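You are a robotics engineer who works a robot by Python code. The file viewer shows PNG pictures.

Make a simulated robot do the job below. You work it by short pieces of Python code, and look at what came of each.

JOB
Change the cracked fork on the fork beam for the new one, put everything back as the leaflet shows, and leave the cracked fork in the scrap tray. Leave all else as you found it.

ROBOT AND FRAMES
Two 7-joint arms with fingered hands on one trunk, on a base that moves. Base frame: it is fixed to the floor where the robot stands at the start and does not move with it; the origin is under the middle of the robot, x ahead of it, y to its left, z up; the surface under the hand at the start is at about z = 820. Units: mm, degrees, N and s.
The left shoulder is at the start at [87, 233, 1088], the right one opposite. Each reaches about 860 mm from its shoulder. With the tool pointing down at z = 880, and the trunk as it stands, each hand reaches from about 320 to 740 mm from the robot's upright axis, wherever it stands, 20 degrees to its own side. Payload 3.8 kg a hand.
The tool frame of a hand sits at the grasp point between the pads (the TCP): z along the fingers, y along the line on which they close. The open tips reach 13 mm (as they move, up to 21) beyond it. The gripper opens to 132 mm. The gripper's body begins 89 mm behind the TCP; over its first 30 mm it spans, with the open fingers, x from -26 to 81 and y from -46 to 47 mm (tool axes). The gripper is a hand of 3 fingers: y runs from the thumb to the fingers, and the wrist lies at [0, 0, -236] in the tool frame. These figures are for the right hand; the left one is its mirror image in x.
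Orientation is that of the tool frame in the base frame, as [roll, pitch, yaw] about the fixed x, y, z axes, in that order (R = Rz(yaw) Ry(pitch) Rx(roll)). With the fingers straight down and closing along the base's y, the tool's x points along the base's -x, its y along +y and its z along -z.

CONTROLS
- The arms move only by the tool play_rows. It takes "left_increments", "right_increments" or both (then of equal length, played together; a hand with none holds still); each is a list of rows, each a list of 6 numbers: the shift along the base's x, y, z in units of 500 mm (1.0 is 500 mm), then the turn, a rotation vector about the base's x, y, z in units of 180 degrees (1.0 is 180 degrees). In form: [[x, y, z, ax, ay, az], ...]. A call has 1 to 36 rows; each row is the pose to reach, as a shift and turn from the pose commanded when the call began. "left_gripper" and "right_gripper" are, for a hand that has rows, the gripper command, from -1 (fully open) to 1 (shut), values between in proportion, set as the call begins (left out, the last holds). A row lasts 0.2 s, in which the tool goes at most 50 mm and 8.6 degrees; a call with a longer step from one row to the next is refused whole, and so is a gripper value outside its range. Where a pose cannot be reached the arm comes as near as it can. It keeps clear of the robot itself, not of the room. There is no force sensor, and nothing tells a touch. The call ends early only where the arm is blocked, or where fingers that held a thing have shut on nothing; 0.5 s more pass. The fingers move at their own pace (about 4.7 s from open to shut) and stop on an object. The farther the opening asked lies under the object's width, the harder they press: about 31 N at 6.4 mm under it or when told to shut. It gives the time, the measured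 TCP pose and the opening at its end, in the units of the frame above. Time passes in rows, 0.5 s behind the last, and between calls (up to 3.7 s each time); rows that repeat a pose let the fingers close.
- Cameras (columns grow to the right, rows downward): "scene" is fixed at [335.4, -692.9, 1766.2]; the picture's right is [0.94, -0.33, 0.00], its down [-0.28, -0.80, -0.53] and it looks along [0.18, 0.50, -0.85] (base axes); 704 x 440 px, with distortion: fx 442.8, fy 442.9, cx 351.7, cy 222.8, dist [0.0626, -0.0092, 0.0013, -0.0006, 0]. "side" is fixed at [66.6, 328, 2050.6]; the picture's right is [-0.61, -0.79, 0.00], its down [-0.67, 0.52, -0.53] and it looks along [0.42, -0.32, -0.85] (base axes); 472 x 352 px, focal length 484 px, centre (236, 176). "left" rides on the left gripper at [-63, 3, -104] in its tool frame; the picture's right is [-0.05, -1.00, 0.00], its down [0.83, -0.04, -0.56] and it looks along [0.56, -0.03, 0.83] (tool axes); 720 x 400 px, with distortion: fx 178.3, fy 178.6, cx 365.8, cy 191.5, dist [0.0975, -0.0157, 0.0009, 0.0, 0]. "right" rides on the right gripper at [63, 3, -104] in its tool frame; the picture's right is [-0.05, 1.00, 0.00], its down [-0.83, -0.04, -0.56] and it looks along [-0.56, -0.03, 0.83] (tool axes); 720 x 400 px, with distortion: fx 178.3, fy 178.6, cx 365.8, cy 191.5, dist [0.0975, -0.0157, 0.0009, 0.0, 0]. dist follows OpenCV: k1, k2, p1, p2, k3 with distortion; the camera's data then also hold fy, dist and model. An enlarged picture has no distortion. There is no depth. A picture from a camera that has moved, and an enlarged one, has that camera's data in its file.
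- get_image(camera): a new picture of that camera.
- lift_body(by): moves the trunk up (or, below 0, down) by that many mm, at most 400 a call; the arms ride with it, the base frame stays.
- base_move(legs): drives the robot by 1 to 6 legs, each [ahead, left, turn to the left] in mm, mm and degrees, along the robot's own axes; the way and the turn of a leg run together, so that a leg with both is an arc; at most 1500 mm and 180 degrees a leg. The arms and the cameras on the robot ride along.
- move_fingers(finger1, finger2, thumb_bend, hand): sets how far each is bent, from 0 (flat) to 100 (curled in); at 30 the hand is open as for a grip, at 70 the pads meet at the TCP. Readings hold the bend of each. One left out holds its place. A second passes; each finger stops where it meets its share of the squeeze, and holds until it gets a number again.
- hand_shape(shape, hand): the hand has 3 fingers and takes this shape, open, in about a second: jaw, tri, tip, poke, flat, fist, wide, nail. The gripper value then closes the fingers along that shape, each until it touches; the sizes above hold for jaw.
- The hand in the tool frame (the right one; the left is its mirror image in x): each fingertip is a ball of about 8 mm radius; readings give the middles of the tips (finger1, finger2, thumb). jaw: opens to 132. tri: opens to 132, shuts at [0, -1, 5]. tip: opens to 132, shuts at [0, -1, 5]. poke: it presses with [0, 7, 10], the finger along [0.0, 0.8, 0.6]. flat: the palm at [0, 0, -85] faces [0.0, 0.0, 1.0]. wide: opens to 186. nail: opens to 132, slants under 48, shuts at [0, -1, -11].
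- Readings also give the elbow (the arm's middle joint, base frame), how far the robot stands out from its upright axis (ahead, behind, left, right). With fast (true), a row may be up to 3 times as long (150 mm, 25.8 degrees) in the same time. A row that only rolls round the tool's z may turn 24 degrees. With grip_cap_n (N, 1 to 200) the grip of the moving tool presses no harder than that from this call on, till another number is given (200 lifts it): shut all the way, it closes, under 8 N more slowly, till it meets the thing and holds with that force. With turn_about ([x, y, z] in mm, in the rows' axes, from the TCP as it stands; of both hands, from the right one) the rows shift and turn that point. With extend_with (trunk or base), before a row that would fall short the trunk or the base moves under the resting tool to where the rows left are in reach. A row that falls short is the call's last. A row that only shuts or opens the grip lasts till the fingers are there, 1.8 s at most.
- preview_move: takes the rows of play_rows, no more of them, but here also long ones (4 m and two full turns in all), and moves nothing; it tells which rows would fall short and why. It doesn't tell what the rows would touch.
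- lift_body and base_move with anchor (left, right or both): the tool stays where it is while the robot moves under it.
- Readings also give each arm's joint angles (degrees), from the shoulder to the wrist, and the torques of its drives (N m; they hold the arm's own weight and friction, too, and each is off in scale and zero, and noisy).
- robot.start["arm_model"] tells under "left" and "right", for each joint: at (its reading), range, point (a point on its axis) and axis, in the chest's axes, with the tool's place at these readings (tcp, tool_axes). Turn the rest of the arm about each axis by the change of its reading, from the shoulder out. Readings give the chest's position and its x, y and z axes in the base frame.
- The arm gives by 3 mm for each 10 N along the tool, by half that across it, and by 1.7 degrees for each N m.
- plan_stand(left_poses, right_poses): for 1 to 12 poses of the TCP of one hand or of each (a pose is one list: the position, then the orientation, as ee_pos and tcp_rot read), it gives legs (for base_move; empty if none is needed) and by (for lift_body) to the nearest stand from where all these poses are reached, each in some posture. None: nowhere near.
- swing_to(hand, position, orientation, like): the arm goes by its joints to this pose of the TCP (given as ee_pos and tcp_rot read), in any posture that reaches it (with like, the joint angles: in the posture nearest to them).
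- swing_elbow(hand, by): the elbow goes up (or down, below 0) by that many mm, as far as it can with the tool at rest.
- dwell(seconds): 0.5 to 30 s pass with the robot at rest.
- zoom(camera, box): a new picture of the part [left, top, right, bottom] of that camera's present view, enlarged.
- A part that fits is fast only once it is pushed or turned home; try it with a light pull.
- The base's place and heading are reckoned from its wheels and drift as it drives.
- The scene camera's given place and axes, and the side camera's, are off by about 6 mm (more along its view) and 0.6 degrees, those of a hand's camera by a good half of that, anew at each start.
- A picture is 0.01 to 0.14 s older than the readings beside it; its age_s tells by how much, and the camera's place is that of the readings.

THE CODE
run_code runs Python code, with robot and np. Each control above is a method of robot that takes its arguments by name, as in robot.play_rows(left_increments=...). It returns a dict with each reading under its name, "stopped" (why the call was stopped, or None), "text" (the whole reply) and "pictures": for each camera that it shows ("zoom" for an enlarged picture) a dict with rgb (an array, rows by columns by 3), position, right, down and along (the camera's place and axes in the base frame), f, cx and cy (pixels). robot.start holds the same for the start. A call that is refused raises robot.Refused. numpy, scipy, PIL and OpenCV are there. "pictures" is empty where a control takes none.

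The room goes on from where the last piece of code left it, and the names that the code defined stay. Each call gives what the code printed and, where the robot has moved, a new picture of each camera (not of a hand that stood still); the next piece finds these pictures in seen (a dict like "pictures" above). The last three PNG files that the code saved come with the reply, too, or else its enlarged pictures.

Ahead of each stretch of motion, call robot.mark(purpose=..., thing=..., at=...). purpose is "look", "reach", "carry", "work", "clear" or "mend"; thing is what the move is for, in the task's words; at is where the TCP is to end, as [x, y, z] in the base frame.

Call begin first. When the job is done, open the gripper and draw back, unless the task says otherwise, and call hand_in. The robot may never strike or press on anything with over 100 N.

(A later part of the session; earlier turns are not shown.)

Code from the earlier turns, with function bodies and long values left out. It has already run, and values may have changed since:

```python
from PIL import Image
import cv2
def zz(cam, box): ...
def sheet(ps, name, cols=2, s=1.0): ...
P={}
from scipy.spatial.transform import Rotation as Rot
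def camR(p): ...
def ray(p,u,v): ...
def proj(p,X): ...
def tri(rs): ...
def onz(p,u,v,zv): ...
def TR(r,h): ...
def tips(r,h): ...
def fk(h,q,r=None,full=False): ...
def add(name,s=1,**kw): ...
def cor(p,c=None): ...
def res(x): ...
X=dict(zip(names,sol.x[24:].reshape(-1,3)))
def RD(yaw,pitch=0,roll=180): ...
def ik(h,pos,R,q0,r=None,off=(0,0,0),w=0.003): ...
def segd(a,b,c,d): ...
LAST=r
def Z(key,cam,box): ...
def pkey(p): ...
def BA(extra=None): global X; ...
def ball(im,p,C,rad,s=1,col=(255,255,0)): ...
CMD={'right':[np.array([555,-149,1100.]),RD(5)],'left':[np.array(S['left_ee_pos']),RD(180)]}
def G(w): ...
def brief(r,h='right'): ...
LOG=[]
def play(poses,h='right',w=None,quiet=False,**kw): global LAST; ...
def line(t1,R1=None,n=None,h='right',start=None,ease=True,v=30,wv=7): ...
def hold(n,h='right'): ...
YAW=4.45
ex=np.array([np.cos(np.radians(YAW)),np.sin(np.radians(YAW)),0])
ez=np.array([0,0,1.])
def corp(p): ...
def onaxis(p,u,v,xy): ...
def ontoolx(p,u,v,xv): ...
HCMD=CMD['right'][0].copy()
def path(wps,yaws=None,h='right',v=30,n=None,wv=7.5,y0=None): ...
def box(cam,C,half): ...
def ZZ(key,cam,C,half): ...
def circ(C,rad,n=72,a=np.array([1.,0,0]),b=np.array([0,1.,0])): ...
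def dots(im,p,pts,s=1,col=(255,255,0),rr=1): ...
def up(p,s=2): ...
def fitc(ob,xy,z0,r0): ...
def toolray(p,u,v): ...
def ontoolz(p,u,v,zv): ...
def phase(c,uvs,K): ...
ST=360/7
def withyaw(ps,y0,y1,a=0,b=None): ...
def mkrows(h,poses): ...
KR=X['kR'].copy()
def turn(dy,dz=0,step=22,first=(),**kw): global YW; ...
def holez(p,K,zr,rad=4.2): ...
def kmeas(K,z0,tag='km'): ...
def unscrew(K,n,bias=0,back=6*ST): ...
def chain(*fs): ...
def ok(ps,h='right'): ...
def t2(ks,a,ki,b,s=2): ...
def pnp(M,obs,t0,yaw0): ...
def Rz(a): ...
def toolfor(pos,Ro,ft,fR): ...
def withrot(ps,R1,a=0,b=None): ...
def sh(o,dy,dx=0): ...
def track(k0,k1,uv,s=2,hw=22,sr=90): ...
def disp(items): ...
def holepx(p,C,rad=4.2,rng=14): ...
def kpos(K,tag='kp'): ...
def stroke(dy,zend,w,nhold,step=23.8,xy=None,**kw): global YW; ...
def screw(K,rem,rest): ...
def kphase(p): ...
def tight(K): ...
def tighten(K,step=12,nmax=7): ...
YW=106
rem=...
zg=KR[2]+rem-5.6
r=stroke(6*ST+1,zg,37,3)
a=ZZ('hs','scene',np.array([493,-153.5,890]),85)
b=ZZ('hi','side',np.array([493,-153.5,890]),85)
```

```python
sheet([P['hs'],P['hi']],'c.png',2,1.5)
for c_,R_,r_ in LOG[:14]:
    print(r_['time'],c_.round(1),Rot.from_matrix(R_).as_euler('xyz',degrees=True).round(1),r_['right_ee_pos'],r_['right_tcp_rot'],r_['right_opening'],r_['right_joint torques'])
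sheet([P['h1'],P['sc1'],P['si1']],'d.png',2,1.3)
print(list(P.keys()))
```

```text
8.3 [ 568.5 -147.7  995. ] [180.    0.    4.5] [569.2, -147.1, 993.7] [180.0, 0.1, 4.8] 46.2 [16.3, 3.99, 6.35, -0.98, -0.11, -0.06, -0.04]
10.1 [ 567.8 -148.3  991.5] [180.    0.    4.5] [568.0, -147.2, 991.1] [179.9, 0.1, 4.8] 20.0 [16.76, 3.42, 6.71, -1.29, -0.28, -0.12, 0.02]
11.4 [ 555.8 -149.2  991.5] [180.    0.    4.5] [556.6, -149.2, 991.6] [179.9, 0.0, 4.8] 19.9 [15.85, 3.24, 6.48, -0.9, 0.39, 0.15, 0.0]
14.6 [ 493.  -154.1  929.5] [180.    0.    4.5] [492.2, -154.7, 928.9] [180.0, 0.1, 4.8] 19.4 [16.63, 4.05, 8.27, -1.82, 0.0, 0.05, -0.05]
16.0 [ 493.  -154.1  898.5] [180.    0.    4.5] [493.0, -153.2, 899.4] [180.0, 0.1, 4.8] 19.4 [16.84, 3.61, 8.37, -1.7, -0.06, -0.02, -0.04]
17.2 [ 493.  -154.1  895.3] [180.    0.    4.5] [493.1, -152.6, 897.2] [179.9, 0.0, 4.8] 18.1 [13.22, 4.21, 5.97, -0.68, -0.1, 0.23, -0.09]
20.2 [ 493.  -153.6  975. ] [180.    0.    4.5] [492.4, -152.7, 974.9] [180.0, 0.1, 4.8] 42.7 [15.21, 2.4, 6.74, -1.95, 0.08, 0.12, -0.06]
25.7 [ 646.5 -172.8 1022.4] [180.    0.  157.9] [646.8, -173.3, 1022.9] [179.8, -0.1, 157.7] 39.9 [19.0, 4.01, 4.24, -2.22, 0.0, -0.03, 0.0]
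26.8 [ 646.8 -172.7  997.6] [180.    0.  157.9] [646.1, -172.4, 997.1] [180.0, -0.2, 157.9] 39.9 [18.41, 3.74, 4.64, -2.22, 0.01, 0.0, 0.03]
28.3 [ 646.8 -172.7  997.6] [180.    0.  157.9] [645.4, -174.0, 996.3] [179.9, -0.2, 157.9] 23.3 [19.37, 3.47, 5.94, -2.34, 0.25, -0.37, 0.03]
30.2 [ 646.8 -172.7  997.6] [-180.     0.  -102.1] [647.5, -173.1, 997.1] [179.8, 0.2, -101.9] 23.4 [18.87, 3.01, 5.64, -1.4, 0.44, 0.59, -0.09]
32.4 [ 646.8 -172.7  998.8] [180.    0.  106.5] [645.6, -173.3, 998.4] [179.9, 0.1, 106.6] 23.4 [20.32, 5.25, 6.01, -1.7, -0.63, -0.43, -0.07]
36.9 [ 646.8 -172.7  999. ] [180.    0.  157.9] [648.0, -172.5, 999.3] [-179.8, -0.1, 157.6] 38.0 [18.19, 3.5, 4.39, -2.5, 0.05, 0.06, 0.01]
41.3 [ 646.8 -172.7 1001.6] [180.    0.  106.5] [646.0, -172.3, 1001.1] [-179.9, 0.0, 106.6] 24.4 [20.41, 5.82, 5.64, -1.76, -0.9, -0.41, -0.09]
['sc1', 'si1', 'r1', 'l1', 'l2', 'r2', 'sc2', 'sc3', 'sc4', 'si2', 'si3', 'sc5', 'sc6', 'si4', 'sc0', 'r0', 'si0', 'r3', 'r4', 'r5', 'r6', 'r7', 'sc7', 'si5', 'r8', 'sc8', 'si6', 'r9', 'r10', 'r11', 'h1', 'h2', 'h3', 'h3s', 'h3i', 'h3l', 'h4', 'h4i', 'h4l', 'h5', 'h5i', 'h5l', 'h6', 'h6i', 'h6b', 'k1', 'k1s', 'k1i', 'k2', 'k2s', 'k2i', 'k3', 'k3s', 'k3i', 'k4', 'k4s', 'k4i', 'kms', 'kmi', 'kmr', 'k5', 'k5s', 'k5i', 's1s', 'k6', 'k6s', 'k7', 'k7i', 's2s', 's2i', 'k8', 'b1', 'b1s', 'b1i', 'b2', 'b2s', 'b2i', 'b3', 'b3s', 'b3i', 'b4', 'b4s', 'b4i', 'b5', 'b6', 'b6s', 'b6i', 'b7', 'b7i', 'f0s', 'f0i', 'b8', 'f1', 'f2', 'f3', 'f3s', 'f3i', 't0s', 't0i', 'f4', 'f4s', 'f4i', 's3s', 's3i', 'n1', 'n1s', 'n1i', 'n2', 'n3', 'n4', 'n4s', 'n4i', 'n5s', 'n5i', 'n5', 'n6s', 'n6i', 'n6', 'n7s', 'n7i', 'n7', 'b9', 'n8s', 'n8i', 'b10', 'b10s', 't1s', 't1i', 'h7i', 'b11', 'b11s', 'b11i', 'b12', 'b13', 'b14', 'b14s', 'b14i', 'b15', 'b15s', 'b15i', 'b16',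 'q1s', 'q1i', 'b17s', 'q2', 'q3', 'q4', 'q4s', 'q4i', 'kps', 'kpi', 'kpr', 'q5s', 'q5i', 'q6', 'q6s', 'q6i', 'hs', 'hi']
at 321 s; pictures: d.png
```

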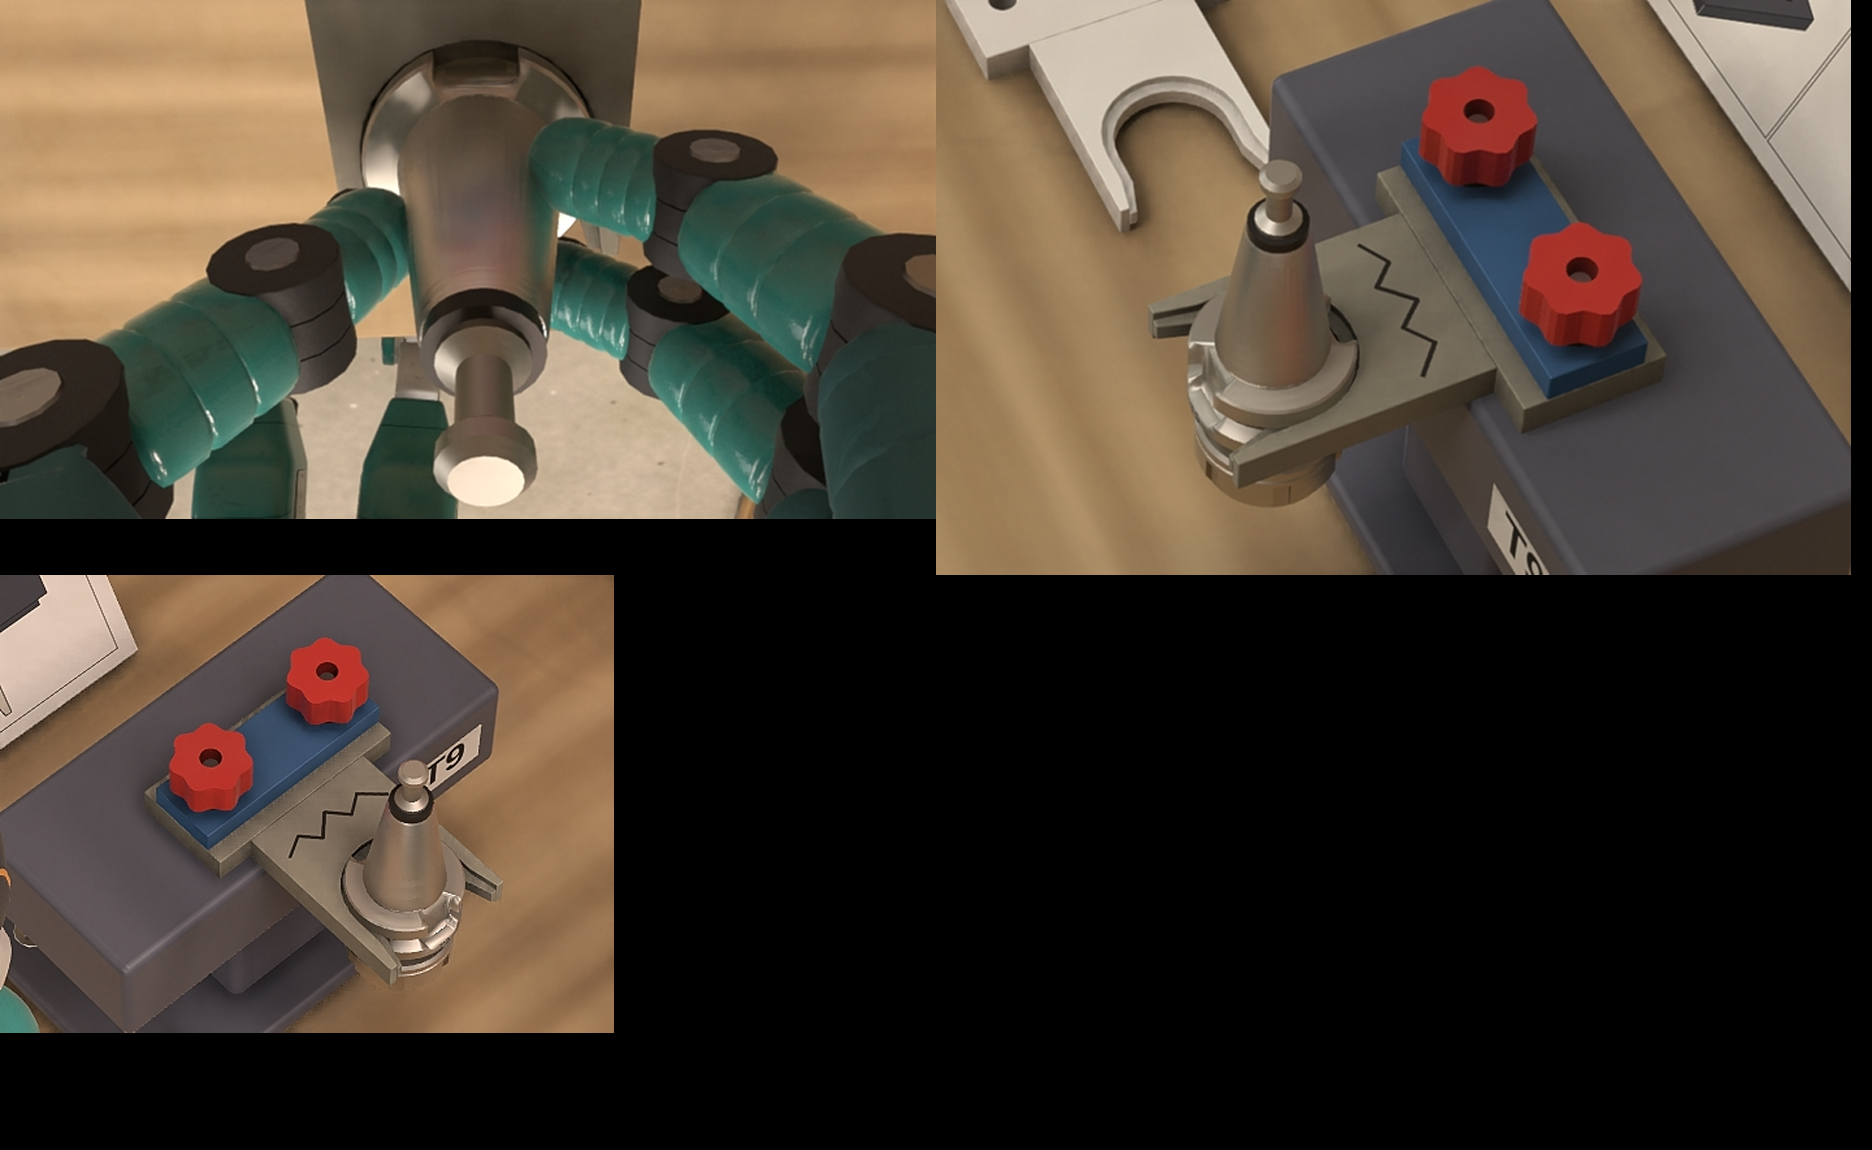

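```python
sheet([P['hs'],P['hi'],P['h6i'],P['h7i'],P['h6'],P['h6b'],P['h2'],P['h3'],P['h4']],'a.png',3,0.9)
```

```text
at 321 s; pictures: a.png
```

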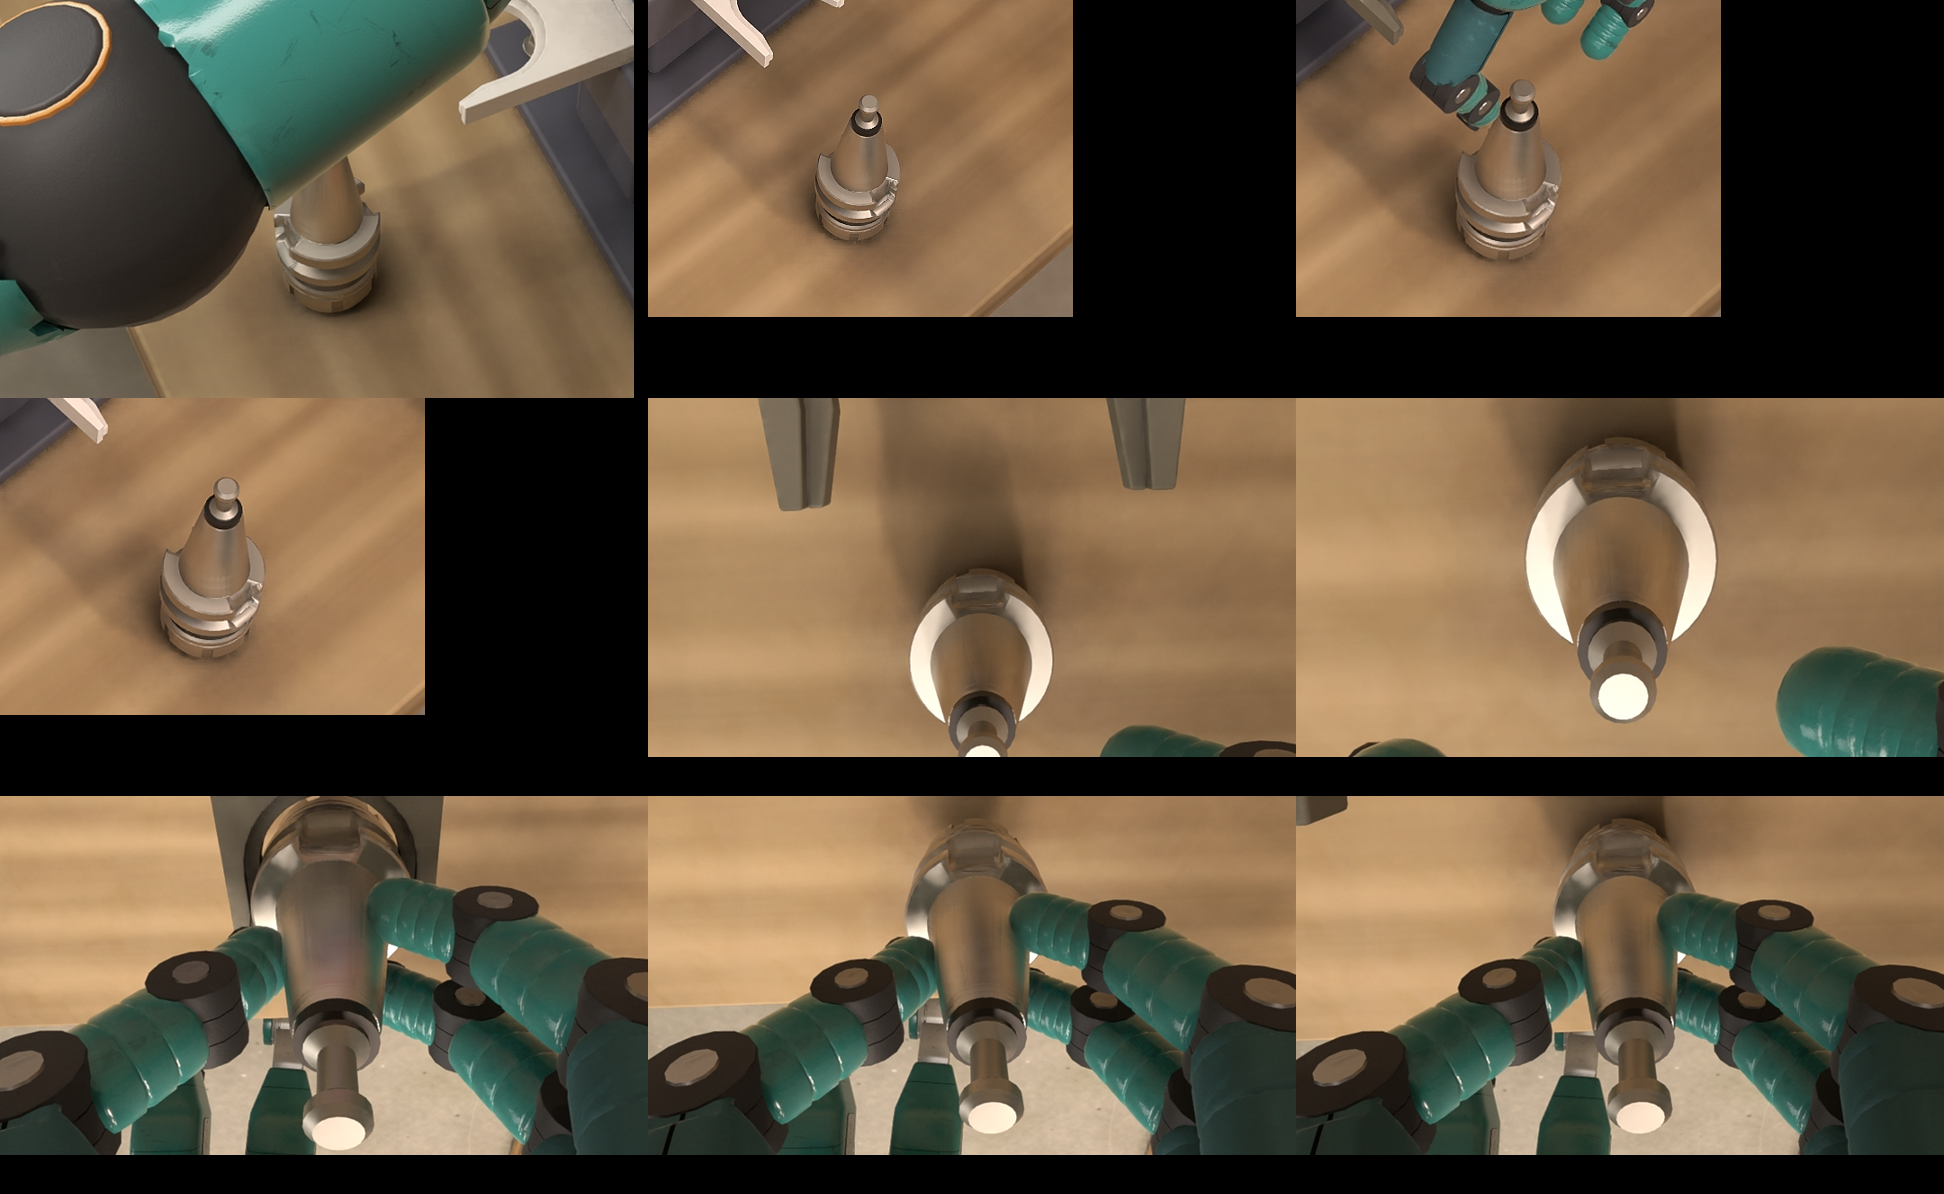

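```python
c=CMD['right'][0].copy()
robot.mark(purpose='clear',thing='right star knob',at=[float(c[0]),float(c[1]),float(c[2]+28)])
play(hold(4)+line(c+ez*28,n=3),w=39)
robot.mark(purpose='reach',thing='tool holder',at=[493,-153.5,896])
ps=withyaw(path([[590,-165,1032],[515,-156,1018],[493,-153.6,975]],n=15),YW,YAW,0,14); 
print(robot.preview_move(right_increments=mkrows('right',ps))['text']); ok(ps)
play(ps,w=44,fast=True); YW=YAW
a=Z('h8','right',[310,105,420,190]); b=ZZ('h8i','side',np.array([493,-153.5,905]),70); s=Z('h8s','scene',[345,145,425,215]); d=Z('h8j','side',[215,130,285,195])
sheet([a,b,s,d],'a.png',2,1.3)
```

```text
t 323.2 stop None pos [646.2, -173.8, 1022.7] cmd [ 647.1 -172.9 1021.7] rot [-179.9, -0.2, 148.1] open 38.1
  tips [[11.7, 28.5, 5.1], [-12.8, 28.3, 6.1], [0.3, -27.5, 3.5]] q [133.1, 46.7, -90.3, 48.8, -69.7, 98.9, 152.9] 
  tq [18.74, 3.08, 4.76, -1.63, -0.03, 0.07, -0.01] chest [39.9, -0.9, 1077.6] base [-4.3, -0.9, -0.1]
   right joints allow a turn about the tool's z of [20.0, -320.0]
every row is in reach
right fingertips at the last pose, as now bent (base frame): [[507.0, -181.0, 970.0], [483.0, -183.0, 969.0], [491.0, -126.0, 971.0]]
t 326.5 stop None pos [493.6, -153.0, 975.6] cmd [ 493.  -153.6  975. ] rot [-179.9, -0.2, 4.8] open 42.3
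  tips [[12.0, 29.7, 4.4], [-11.8, 28.8, 6.2], [0.5, -30.9, 4.0]] q [119.2, 65.7, -69.0, 103.2, -75.2, 98.2, -28.7] 
  tq [14.36, 3.22, 6.57, -1.05, -0.01, -0.05, 0.03] chest [40.5, -0.3, 1076.3] base [-4.3, -0.9, -0.1]
   right joints allow a turn about the tool's z of [200.0, -140.0]
at 327 s; pictures: scene, right, side, a.png
```

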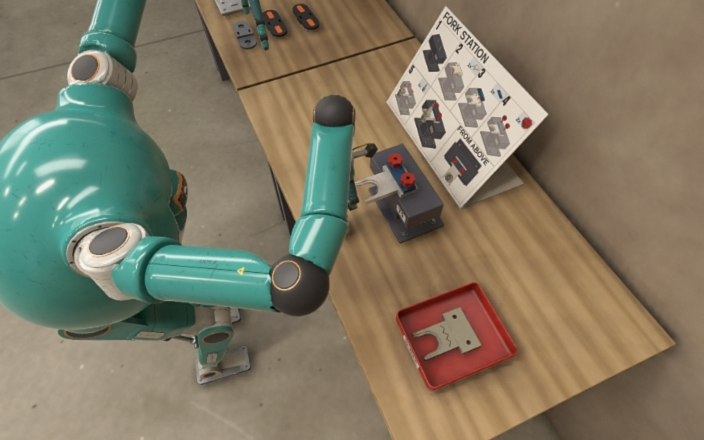

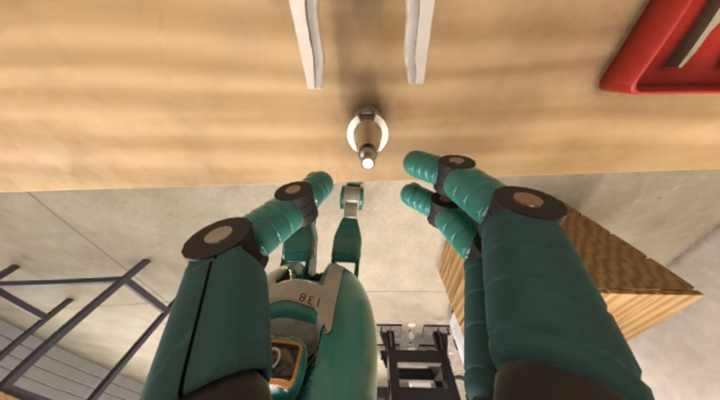

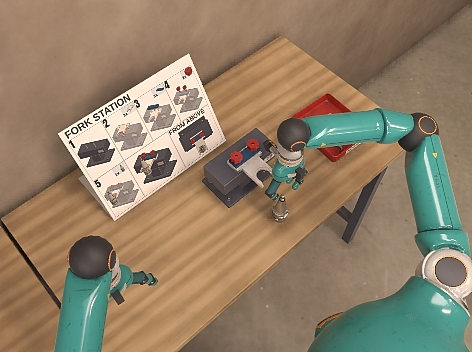

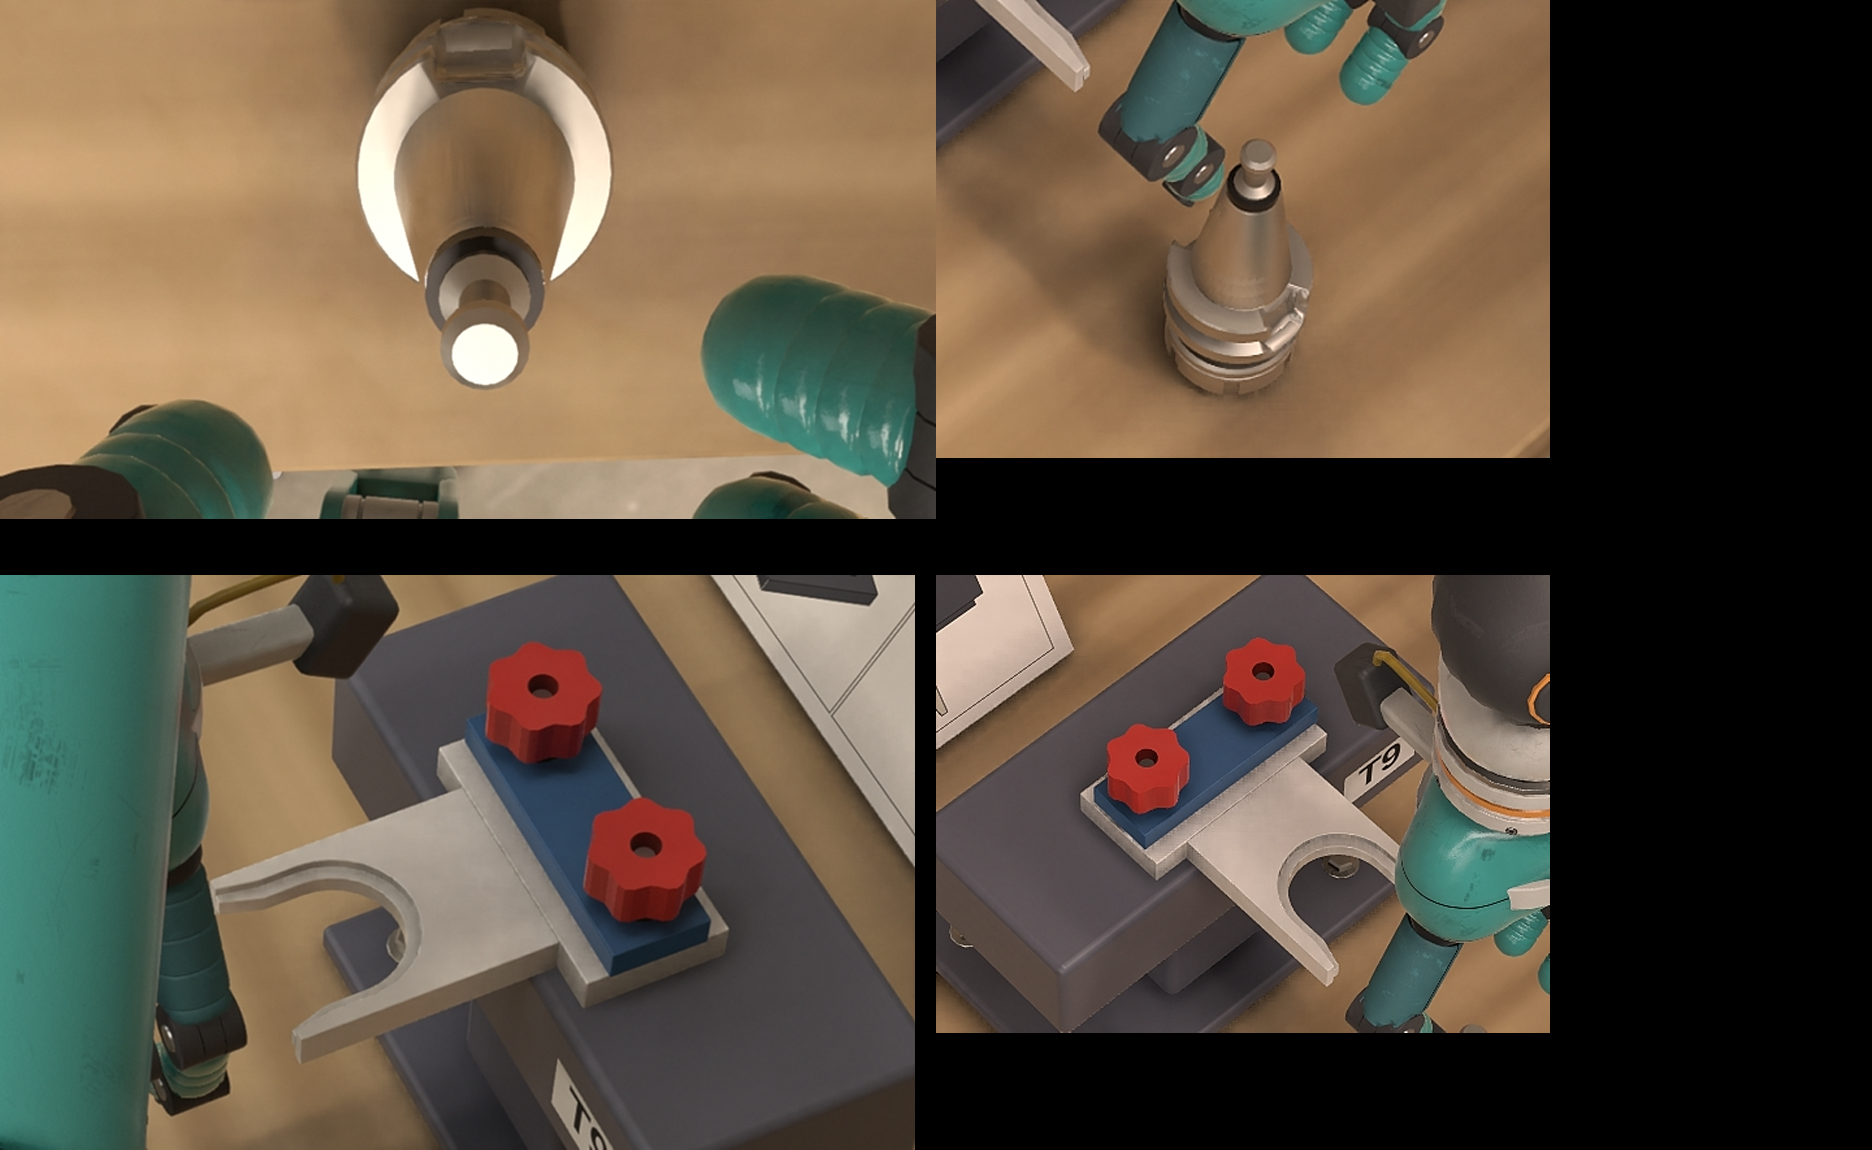

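```python
T,e=t2('h8',(485,354),'h8i',(1258.5-936,153),1.3); print(T,e)
print('orig', t2('sc1',(1280.5-936,175),'si1',(413,771-575),1.3), X['stud'])
```

```text
[ 494.9 -154.2  950.5] [0.2, 0.2]
orig (array([ 569. , -148.8, 1044.1]), [0.1, 0.1]) [ 568.8 -148.9 1044.4]
at 327 s; pictures: none, as the robot has not moved
```

```python
HG=np.array([494.0,-153.8,896.5])
play(line(HG,n=6))
r=play(hold(5),w=0,grip_cap_n=200)
a=Z('h9','right',[290,120,440,260]); b=ZZ('h9i','side',np.array([493,-153.5,905]),70)
sheet([a,P['h1'],b],'a.png',2,1.3)
```

```text
t 328.1 stop None pos [494.4, -154.5, 897.1] cmd [ 494.  -153.8  896.5] rot [-179.9, -0.2, 4.6] open 42.3
  tips [[12.0, 29.7, 4.4], [-11.8, 28.8, 6.2], [0.5, -30.9, 4.0]] q [112.4, 65.4, -73.5, 107.0, -81.8, 89.8, -27.5] 
  tq [14.61, 4.21, 6.92, -0.41, -0.06, 0.11, -0.06] chest [40.7, 0.0, 1076.3] base [-4.3, -0.9, -0.1]
   right joints allow a turn about the tool's z of [200.0, -140.0]
t 330.5 stop None pos [494.4, -154.3, 897.3] cmd [ 494.  -153.8  896.5] rot [-179.9, -0.2, 4.6] open 17.6
  tips [[11.7, 15.0, 5.0], [-11.7, 14.0, 4.8], [0.3, -18.9, 3.6]] q [112.5, 65.4, -73.4, 107.0, -81.8, 89.9, -27.5] 
  tq [15.1, 4.59, 6.72, -1.04, -0.24, 0.19, -0.02] chest [40.7, 0.1, 1076.3] base [-4.3, -0.9, -0.1]
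   right joints allow a turn about the tool's z of [200.0, -140.0]
at 331 s; pictures: scene, right, side, a.png
```

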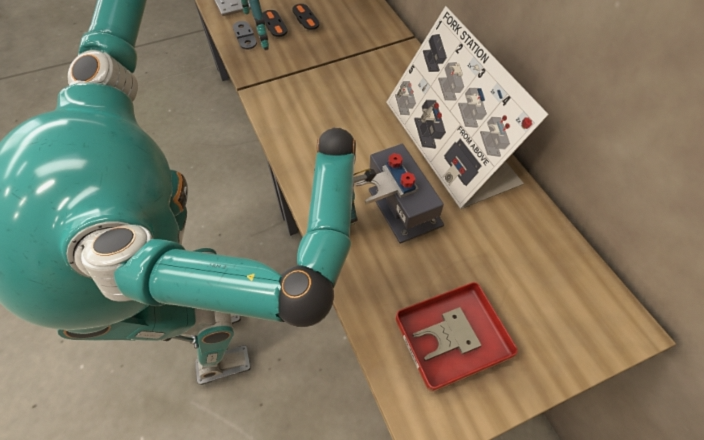

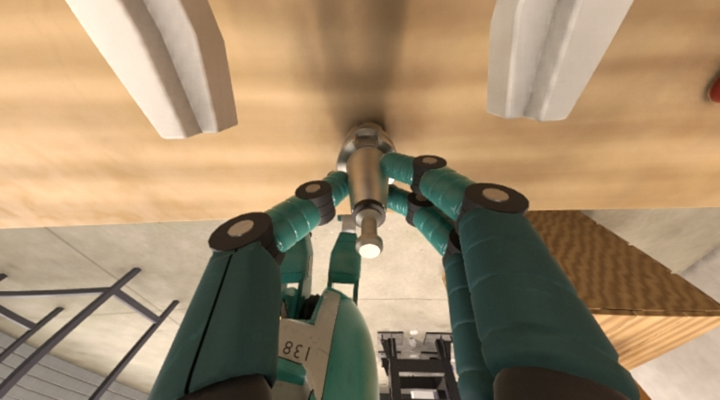

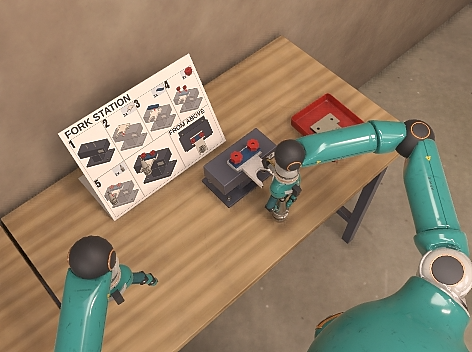

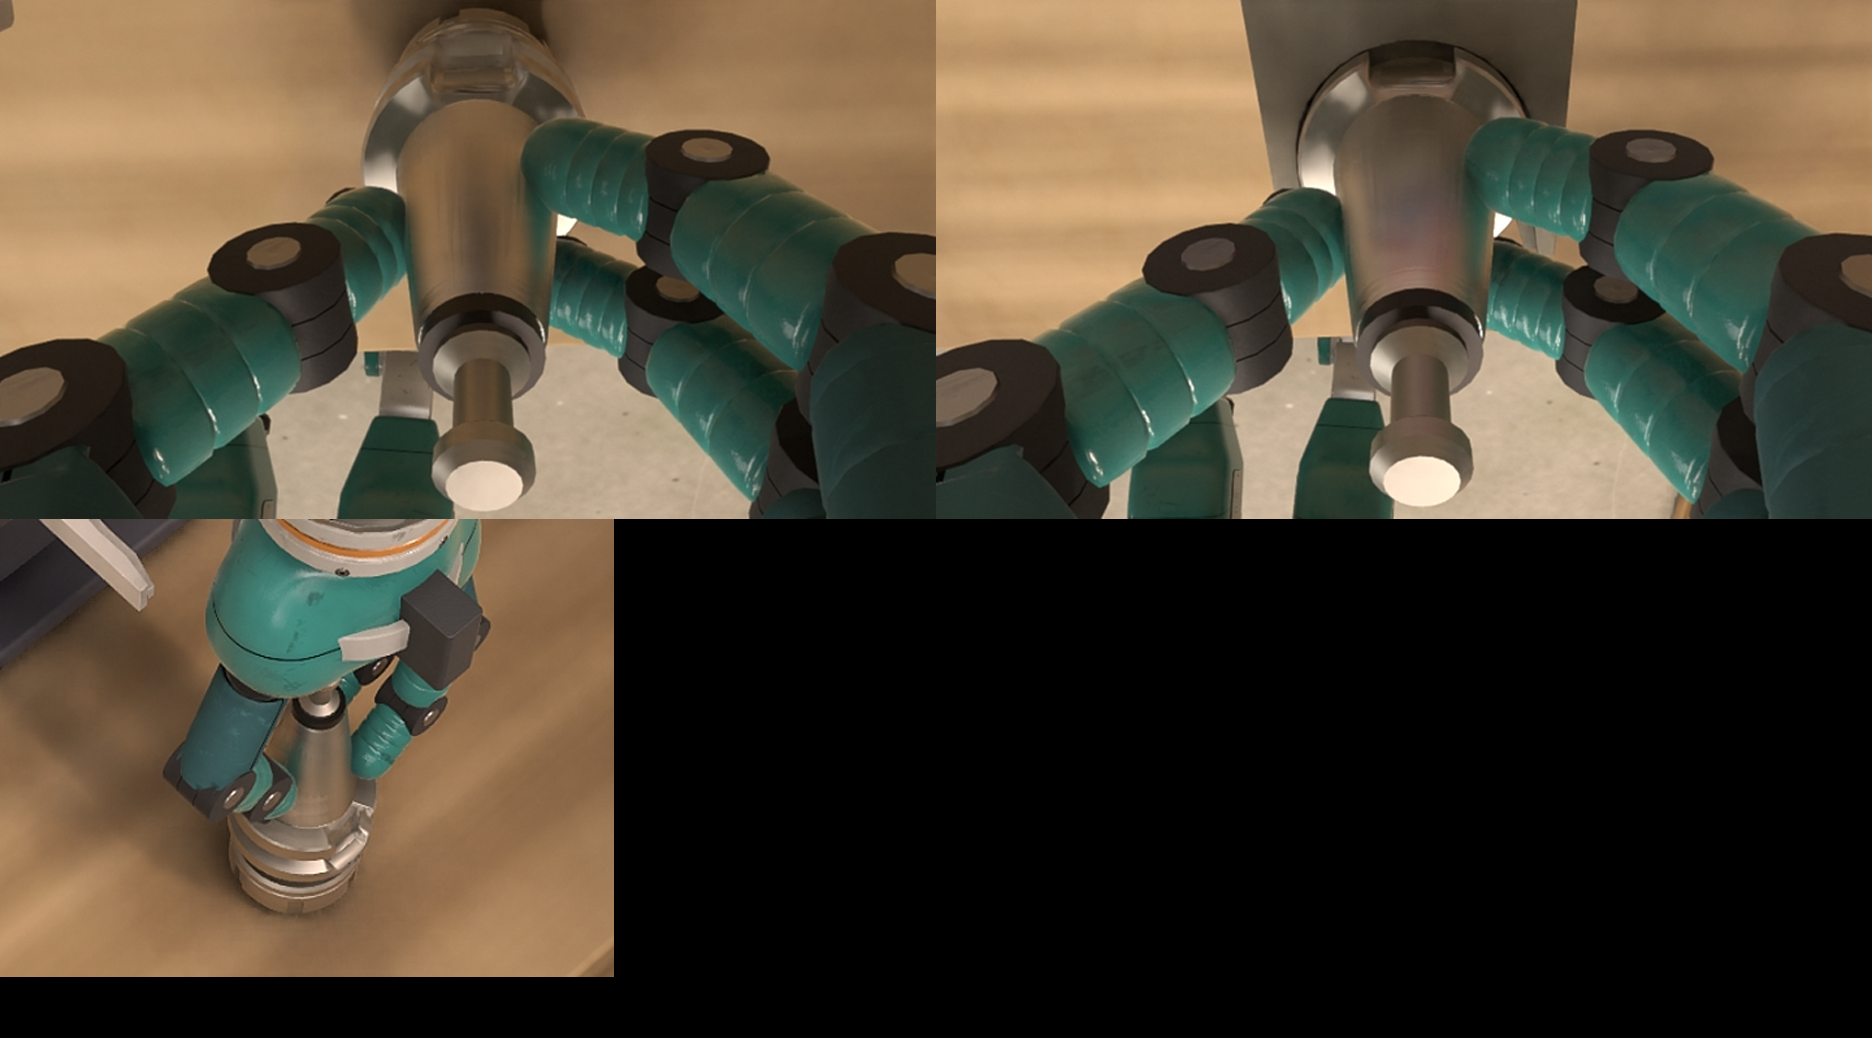

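```python
HP=HCMD-48*ex+ez*0.8
robot.mark(purpose='carry',thing='tool holder',at=[float(v) for v in HCMD])
ps=path([[495,-153.8,945],[503,-153.3,984],HP],n=11); ok(ps)
play(ps)
def hpics(k):
    C=np.array(LAST['right_ee_pos'])
    a=Z(k,'right',[290,120,440,260]); b=ZZ(k+'i','side',np.array([545,-150,975]),60); c=ZZ(k+'s','scene',np.array([545,-150,975]),60); d=Z(k+'w','right',[290,60,440,180])
    sheet([a,d,b,c],'a.png',2,1.3)
hpics('ha')
p=robot.get_image(camera='left')['pictures']['left']; Image.fromarray(p['rgb']).save('b.png'); print(proj(p,[545,-150,965]))
```

```text
t 333.1 stop None pos [521.3, -152.9, 992.9] cmd [ 519.9 -152.   992.3] rot [-179.9, -0.2, 4.6] open 17.4
  tips [[11.7, 15.0, 5.0], [-11.7, 14.0, 4.8], [0.1, -17.3, 2.7]] q [121.0, 62.7, -69.0, 95.2, -75.6, 100.7, -32.8] 
  tq [18.14, 4.16, 8.34, -1.17, -0.01, 0.07, 0.03] chest [41.1, -0.1, 1076.2] base [-4.3, -0.9, -0.1]
   right joints allow a turn about the tool's z of [210.0, -140.0]
[840.8  66.2]
at 333 s; pictures: scene, right, side, a.png, b.png
```

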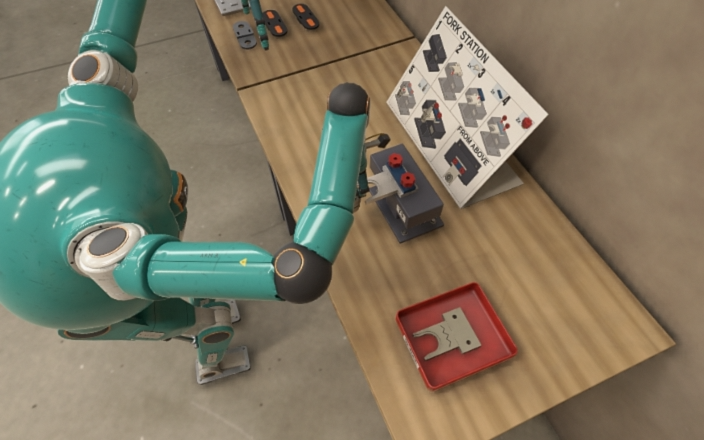

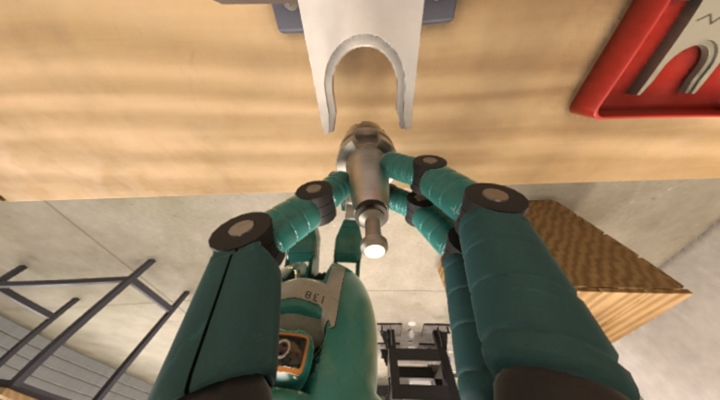

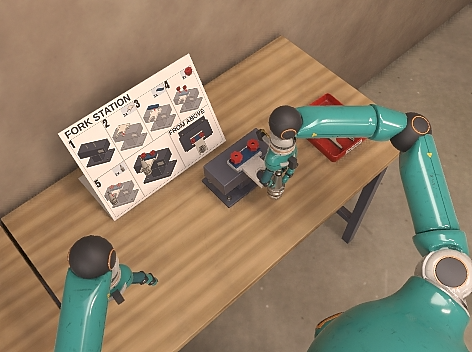

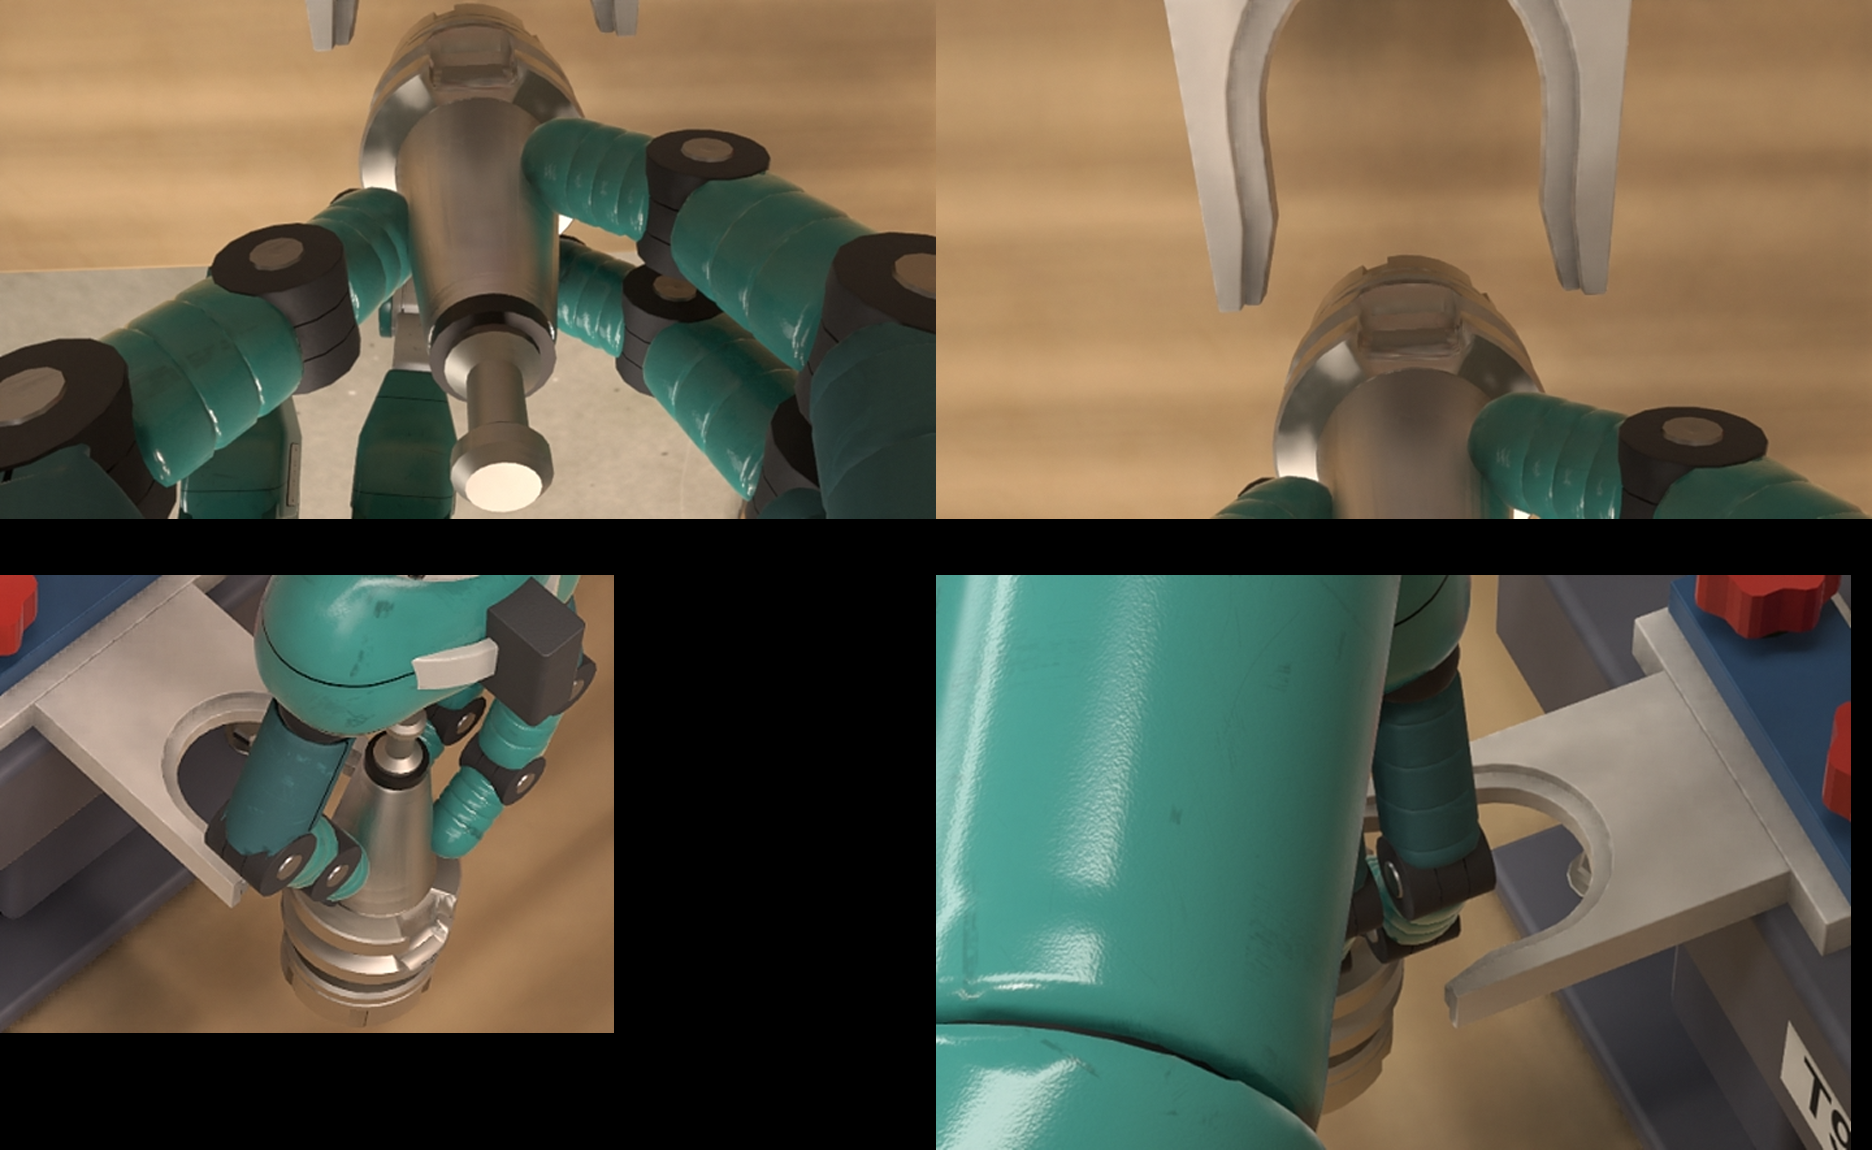

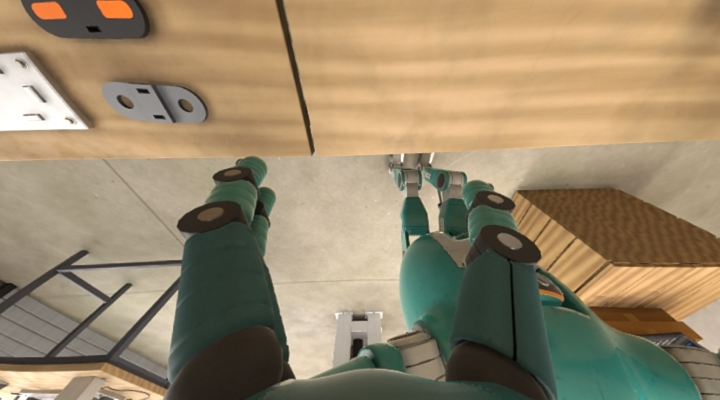

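```python
def topell(p,uv):
    g=p['rgb'].astype(float).mean(2); u,v=int(uv[0]),int(uv[1])
    G4=cv2.resize(g,None,fx=4,fy=4,interpolation=cv2.INTER_CUBIC)
    thr=g[v-3:v+4,u-3:u+4].mean()-28
    m=(G4>thr).astype(np.uint8); m=cv2.morphologyEx(m,cv2.MORPH_OPEN,np.ones((15,15),np.uint8))
    n,l=cv2.connectedComponents(m); m=(l==l[v*4,u*4]).astype(np.uint8)
    c=max(cv2.findContours(m,cv2.RETR_EXTERNAL,cv2.CHAIN_APPROX_NONE)[0],key=len)
    (x,y),(a,b),an=cv2.fitEllipse(c); return np.array([(x-1.5)/4,(y-1.5)/4,a/4,b/4,an]).round(2)
for k,uv in [('h1',(374,370)),('h9',(372,374)),('ha',(387,374)),('h8',(373,272))]:
    print(k,topell(P[k],uv),P[k]['f'],P[k]['r']['right_ee_pos'],P[k]['r']['right_tcp_rot'])
def circ(T,ax,d,r,n=90):
    ax=np.array(ax,float); ax/=np.linalg.norm(ax); a=np.cross(ax,[0,1,0]); a/=np.linalg.norm(a); b=np.cross(ax,a)
    t=np.linspace(0,2*np.pi,n); return T-ax*d+r*(np.cos(t)[:,None]*a+np.sin(t)[:,None]*b)
HM=[(0,4),(23,8.25),(72.1,23),(79,23),(87,23),(92,23)]
def over(p,T,ax,s=2,M=None):
    im=cv2.resize(p['rgb'],None,fx=s,fy=s,interpolation=cv2.INTER_CUBIC); q=cor(p)
    for d,r in (M or HM):
        uv=(proj(q,circ(T,ax,d,r))+0.5)*s-0.5
        for x in uv: cv2.circle(im,(int(round(x[0])),int(round(x[1]))),1,(0,255,0),-1)
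    return im
sheet([over(P['h8'],T,ez,1.3),over(P['h8i'],T,ez,2),over(P['sc1'],X['stud'],ez,1.3),over(P['si1'],X['stud'],ez,2)],'a.png',2)
```

```text
h1 [373.3 370.1  37.8  58.5  89.4] 515.4 [568.0, -147.2, 991.1] [179.9, 0.1, 4.8]
h9 [372.1 373.8  38.3  58.4  89.2] 515.4 [494.4, -154.3, 897.3] [-179.9, -0.2, 4.6]
ha [386.8 374.5  36.9  58.3  86. ] 515.4 [521.3, -152.9, 992.9] [-179.9, -0.2, 4.6]
h8 [372.5 272.1  45.7  49.8  89.8] 854.0 [493.6, -153.0, 975.6] [-179.9, -0.2, 4.8]
at 333 s; pictures: a.png
```

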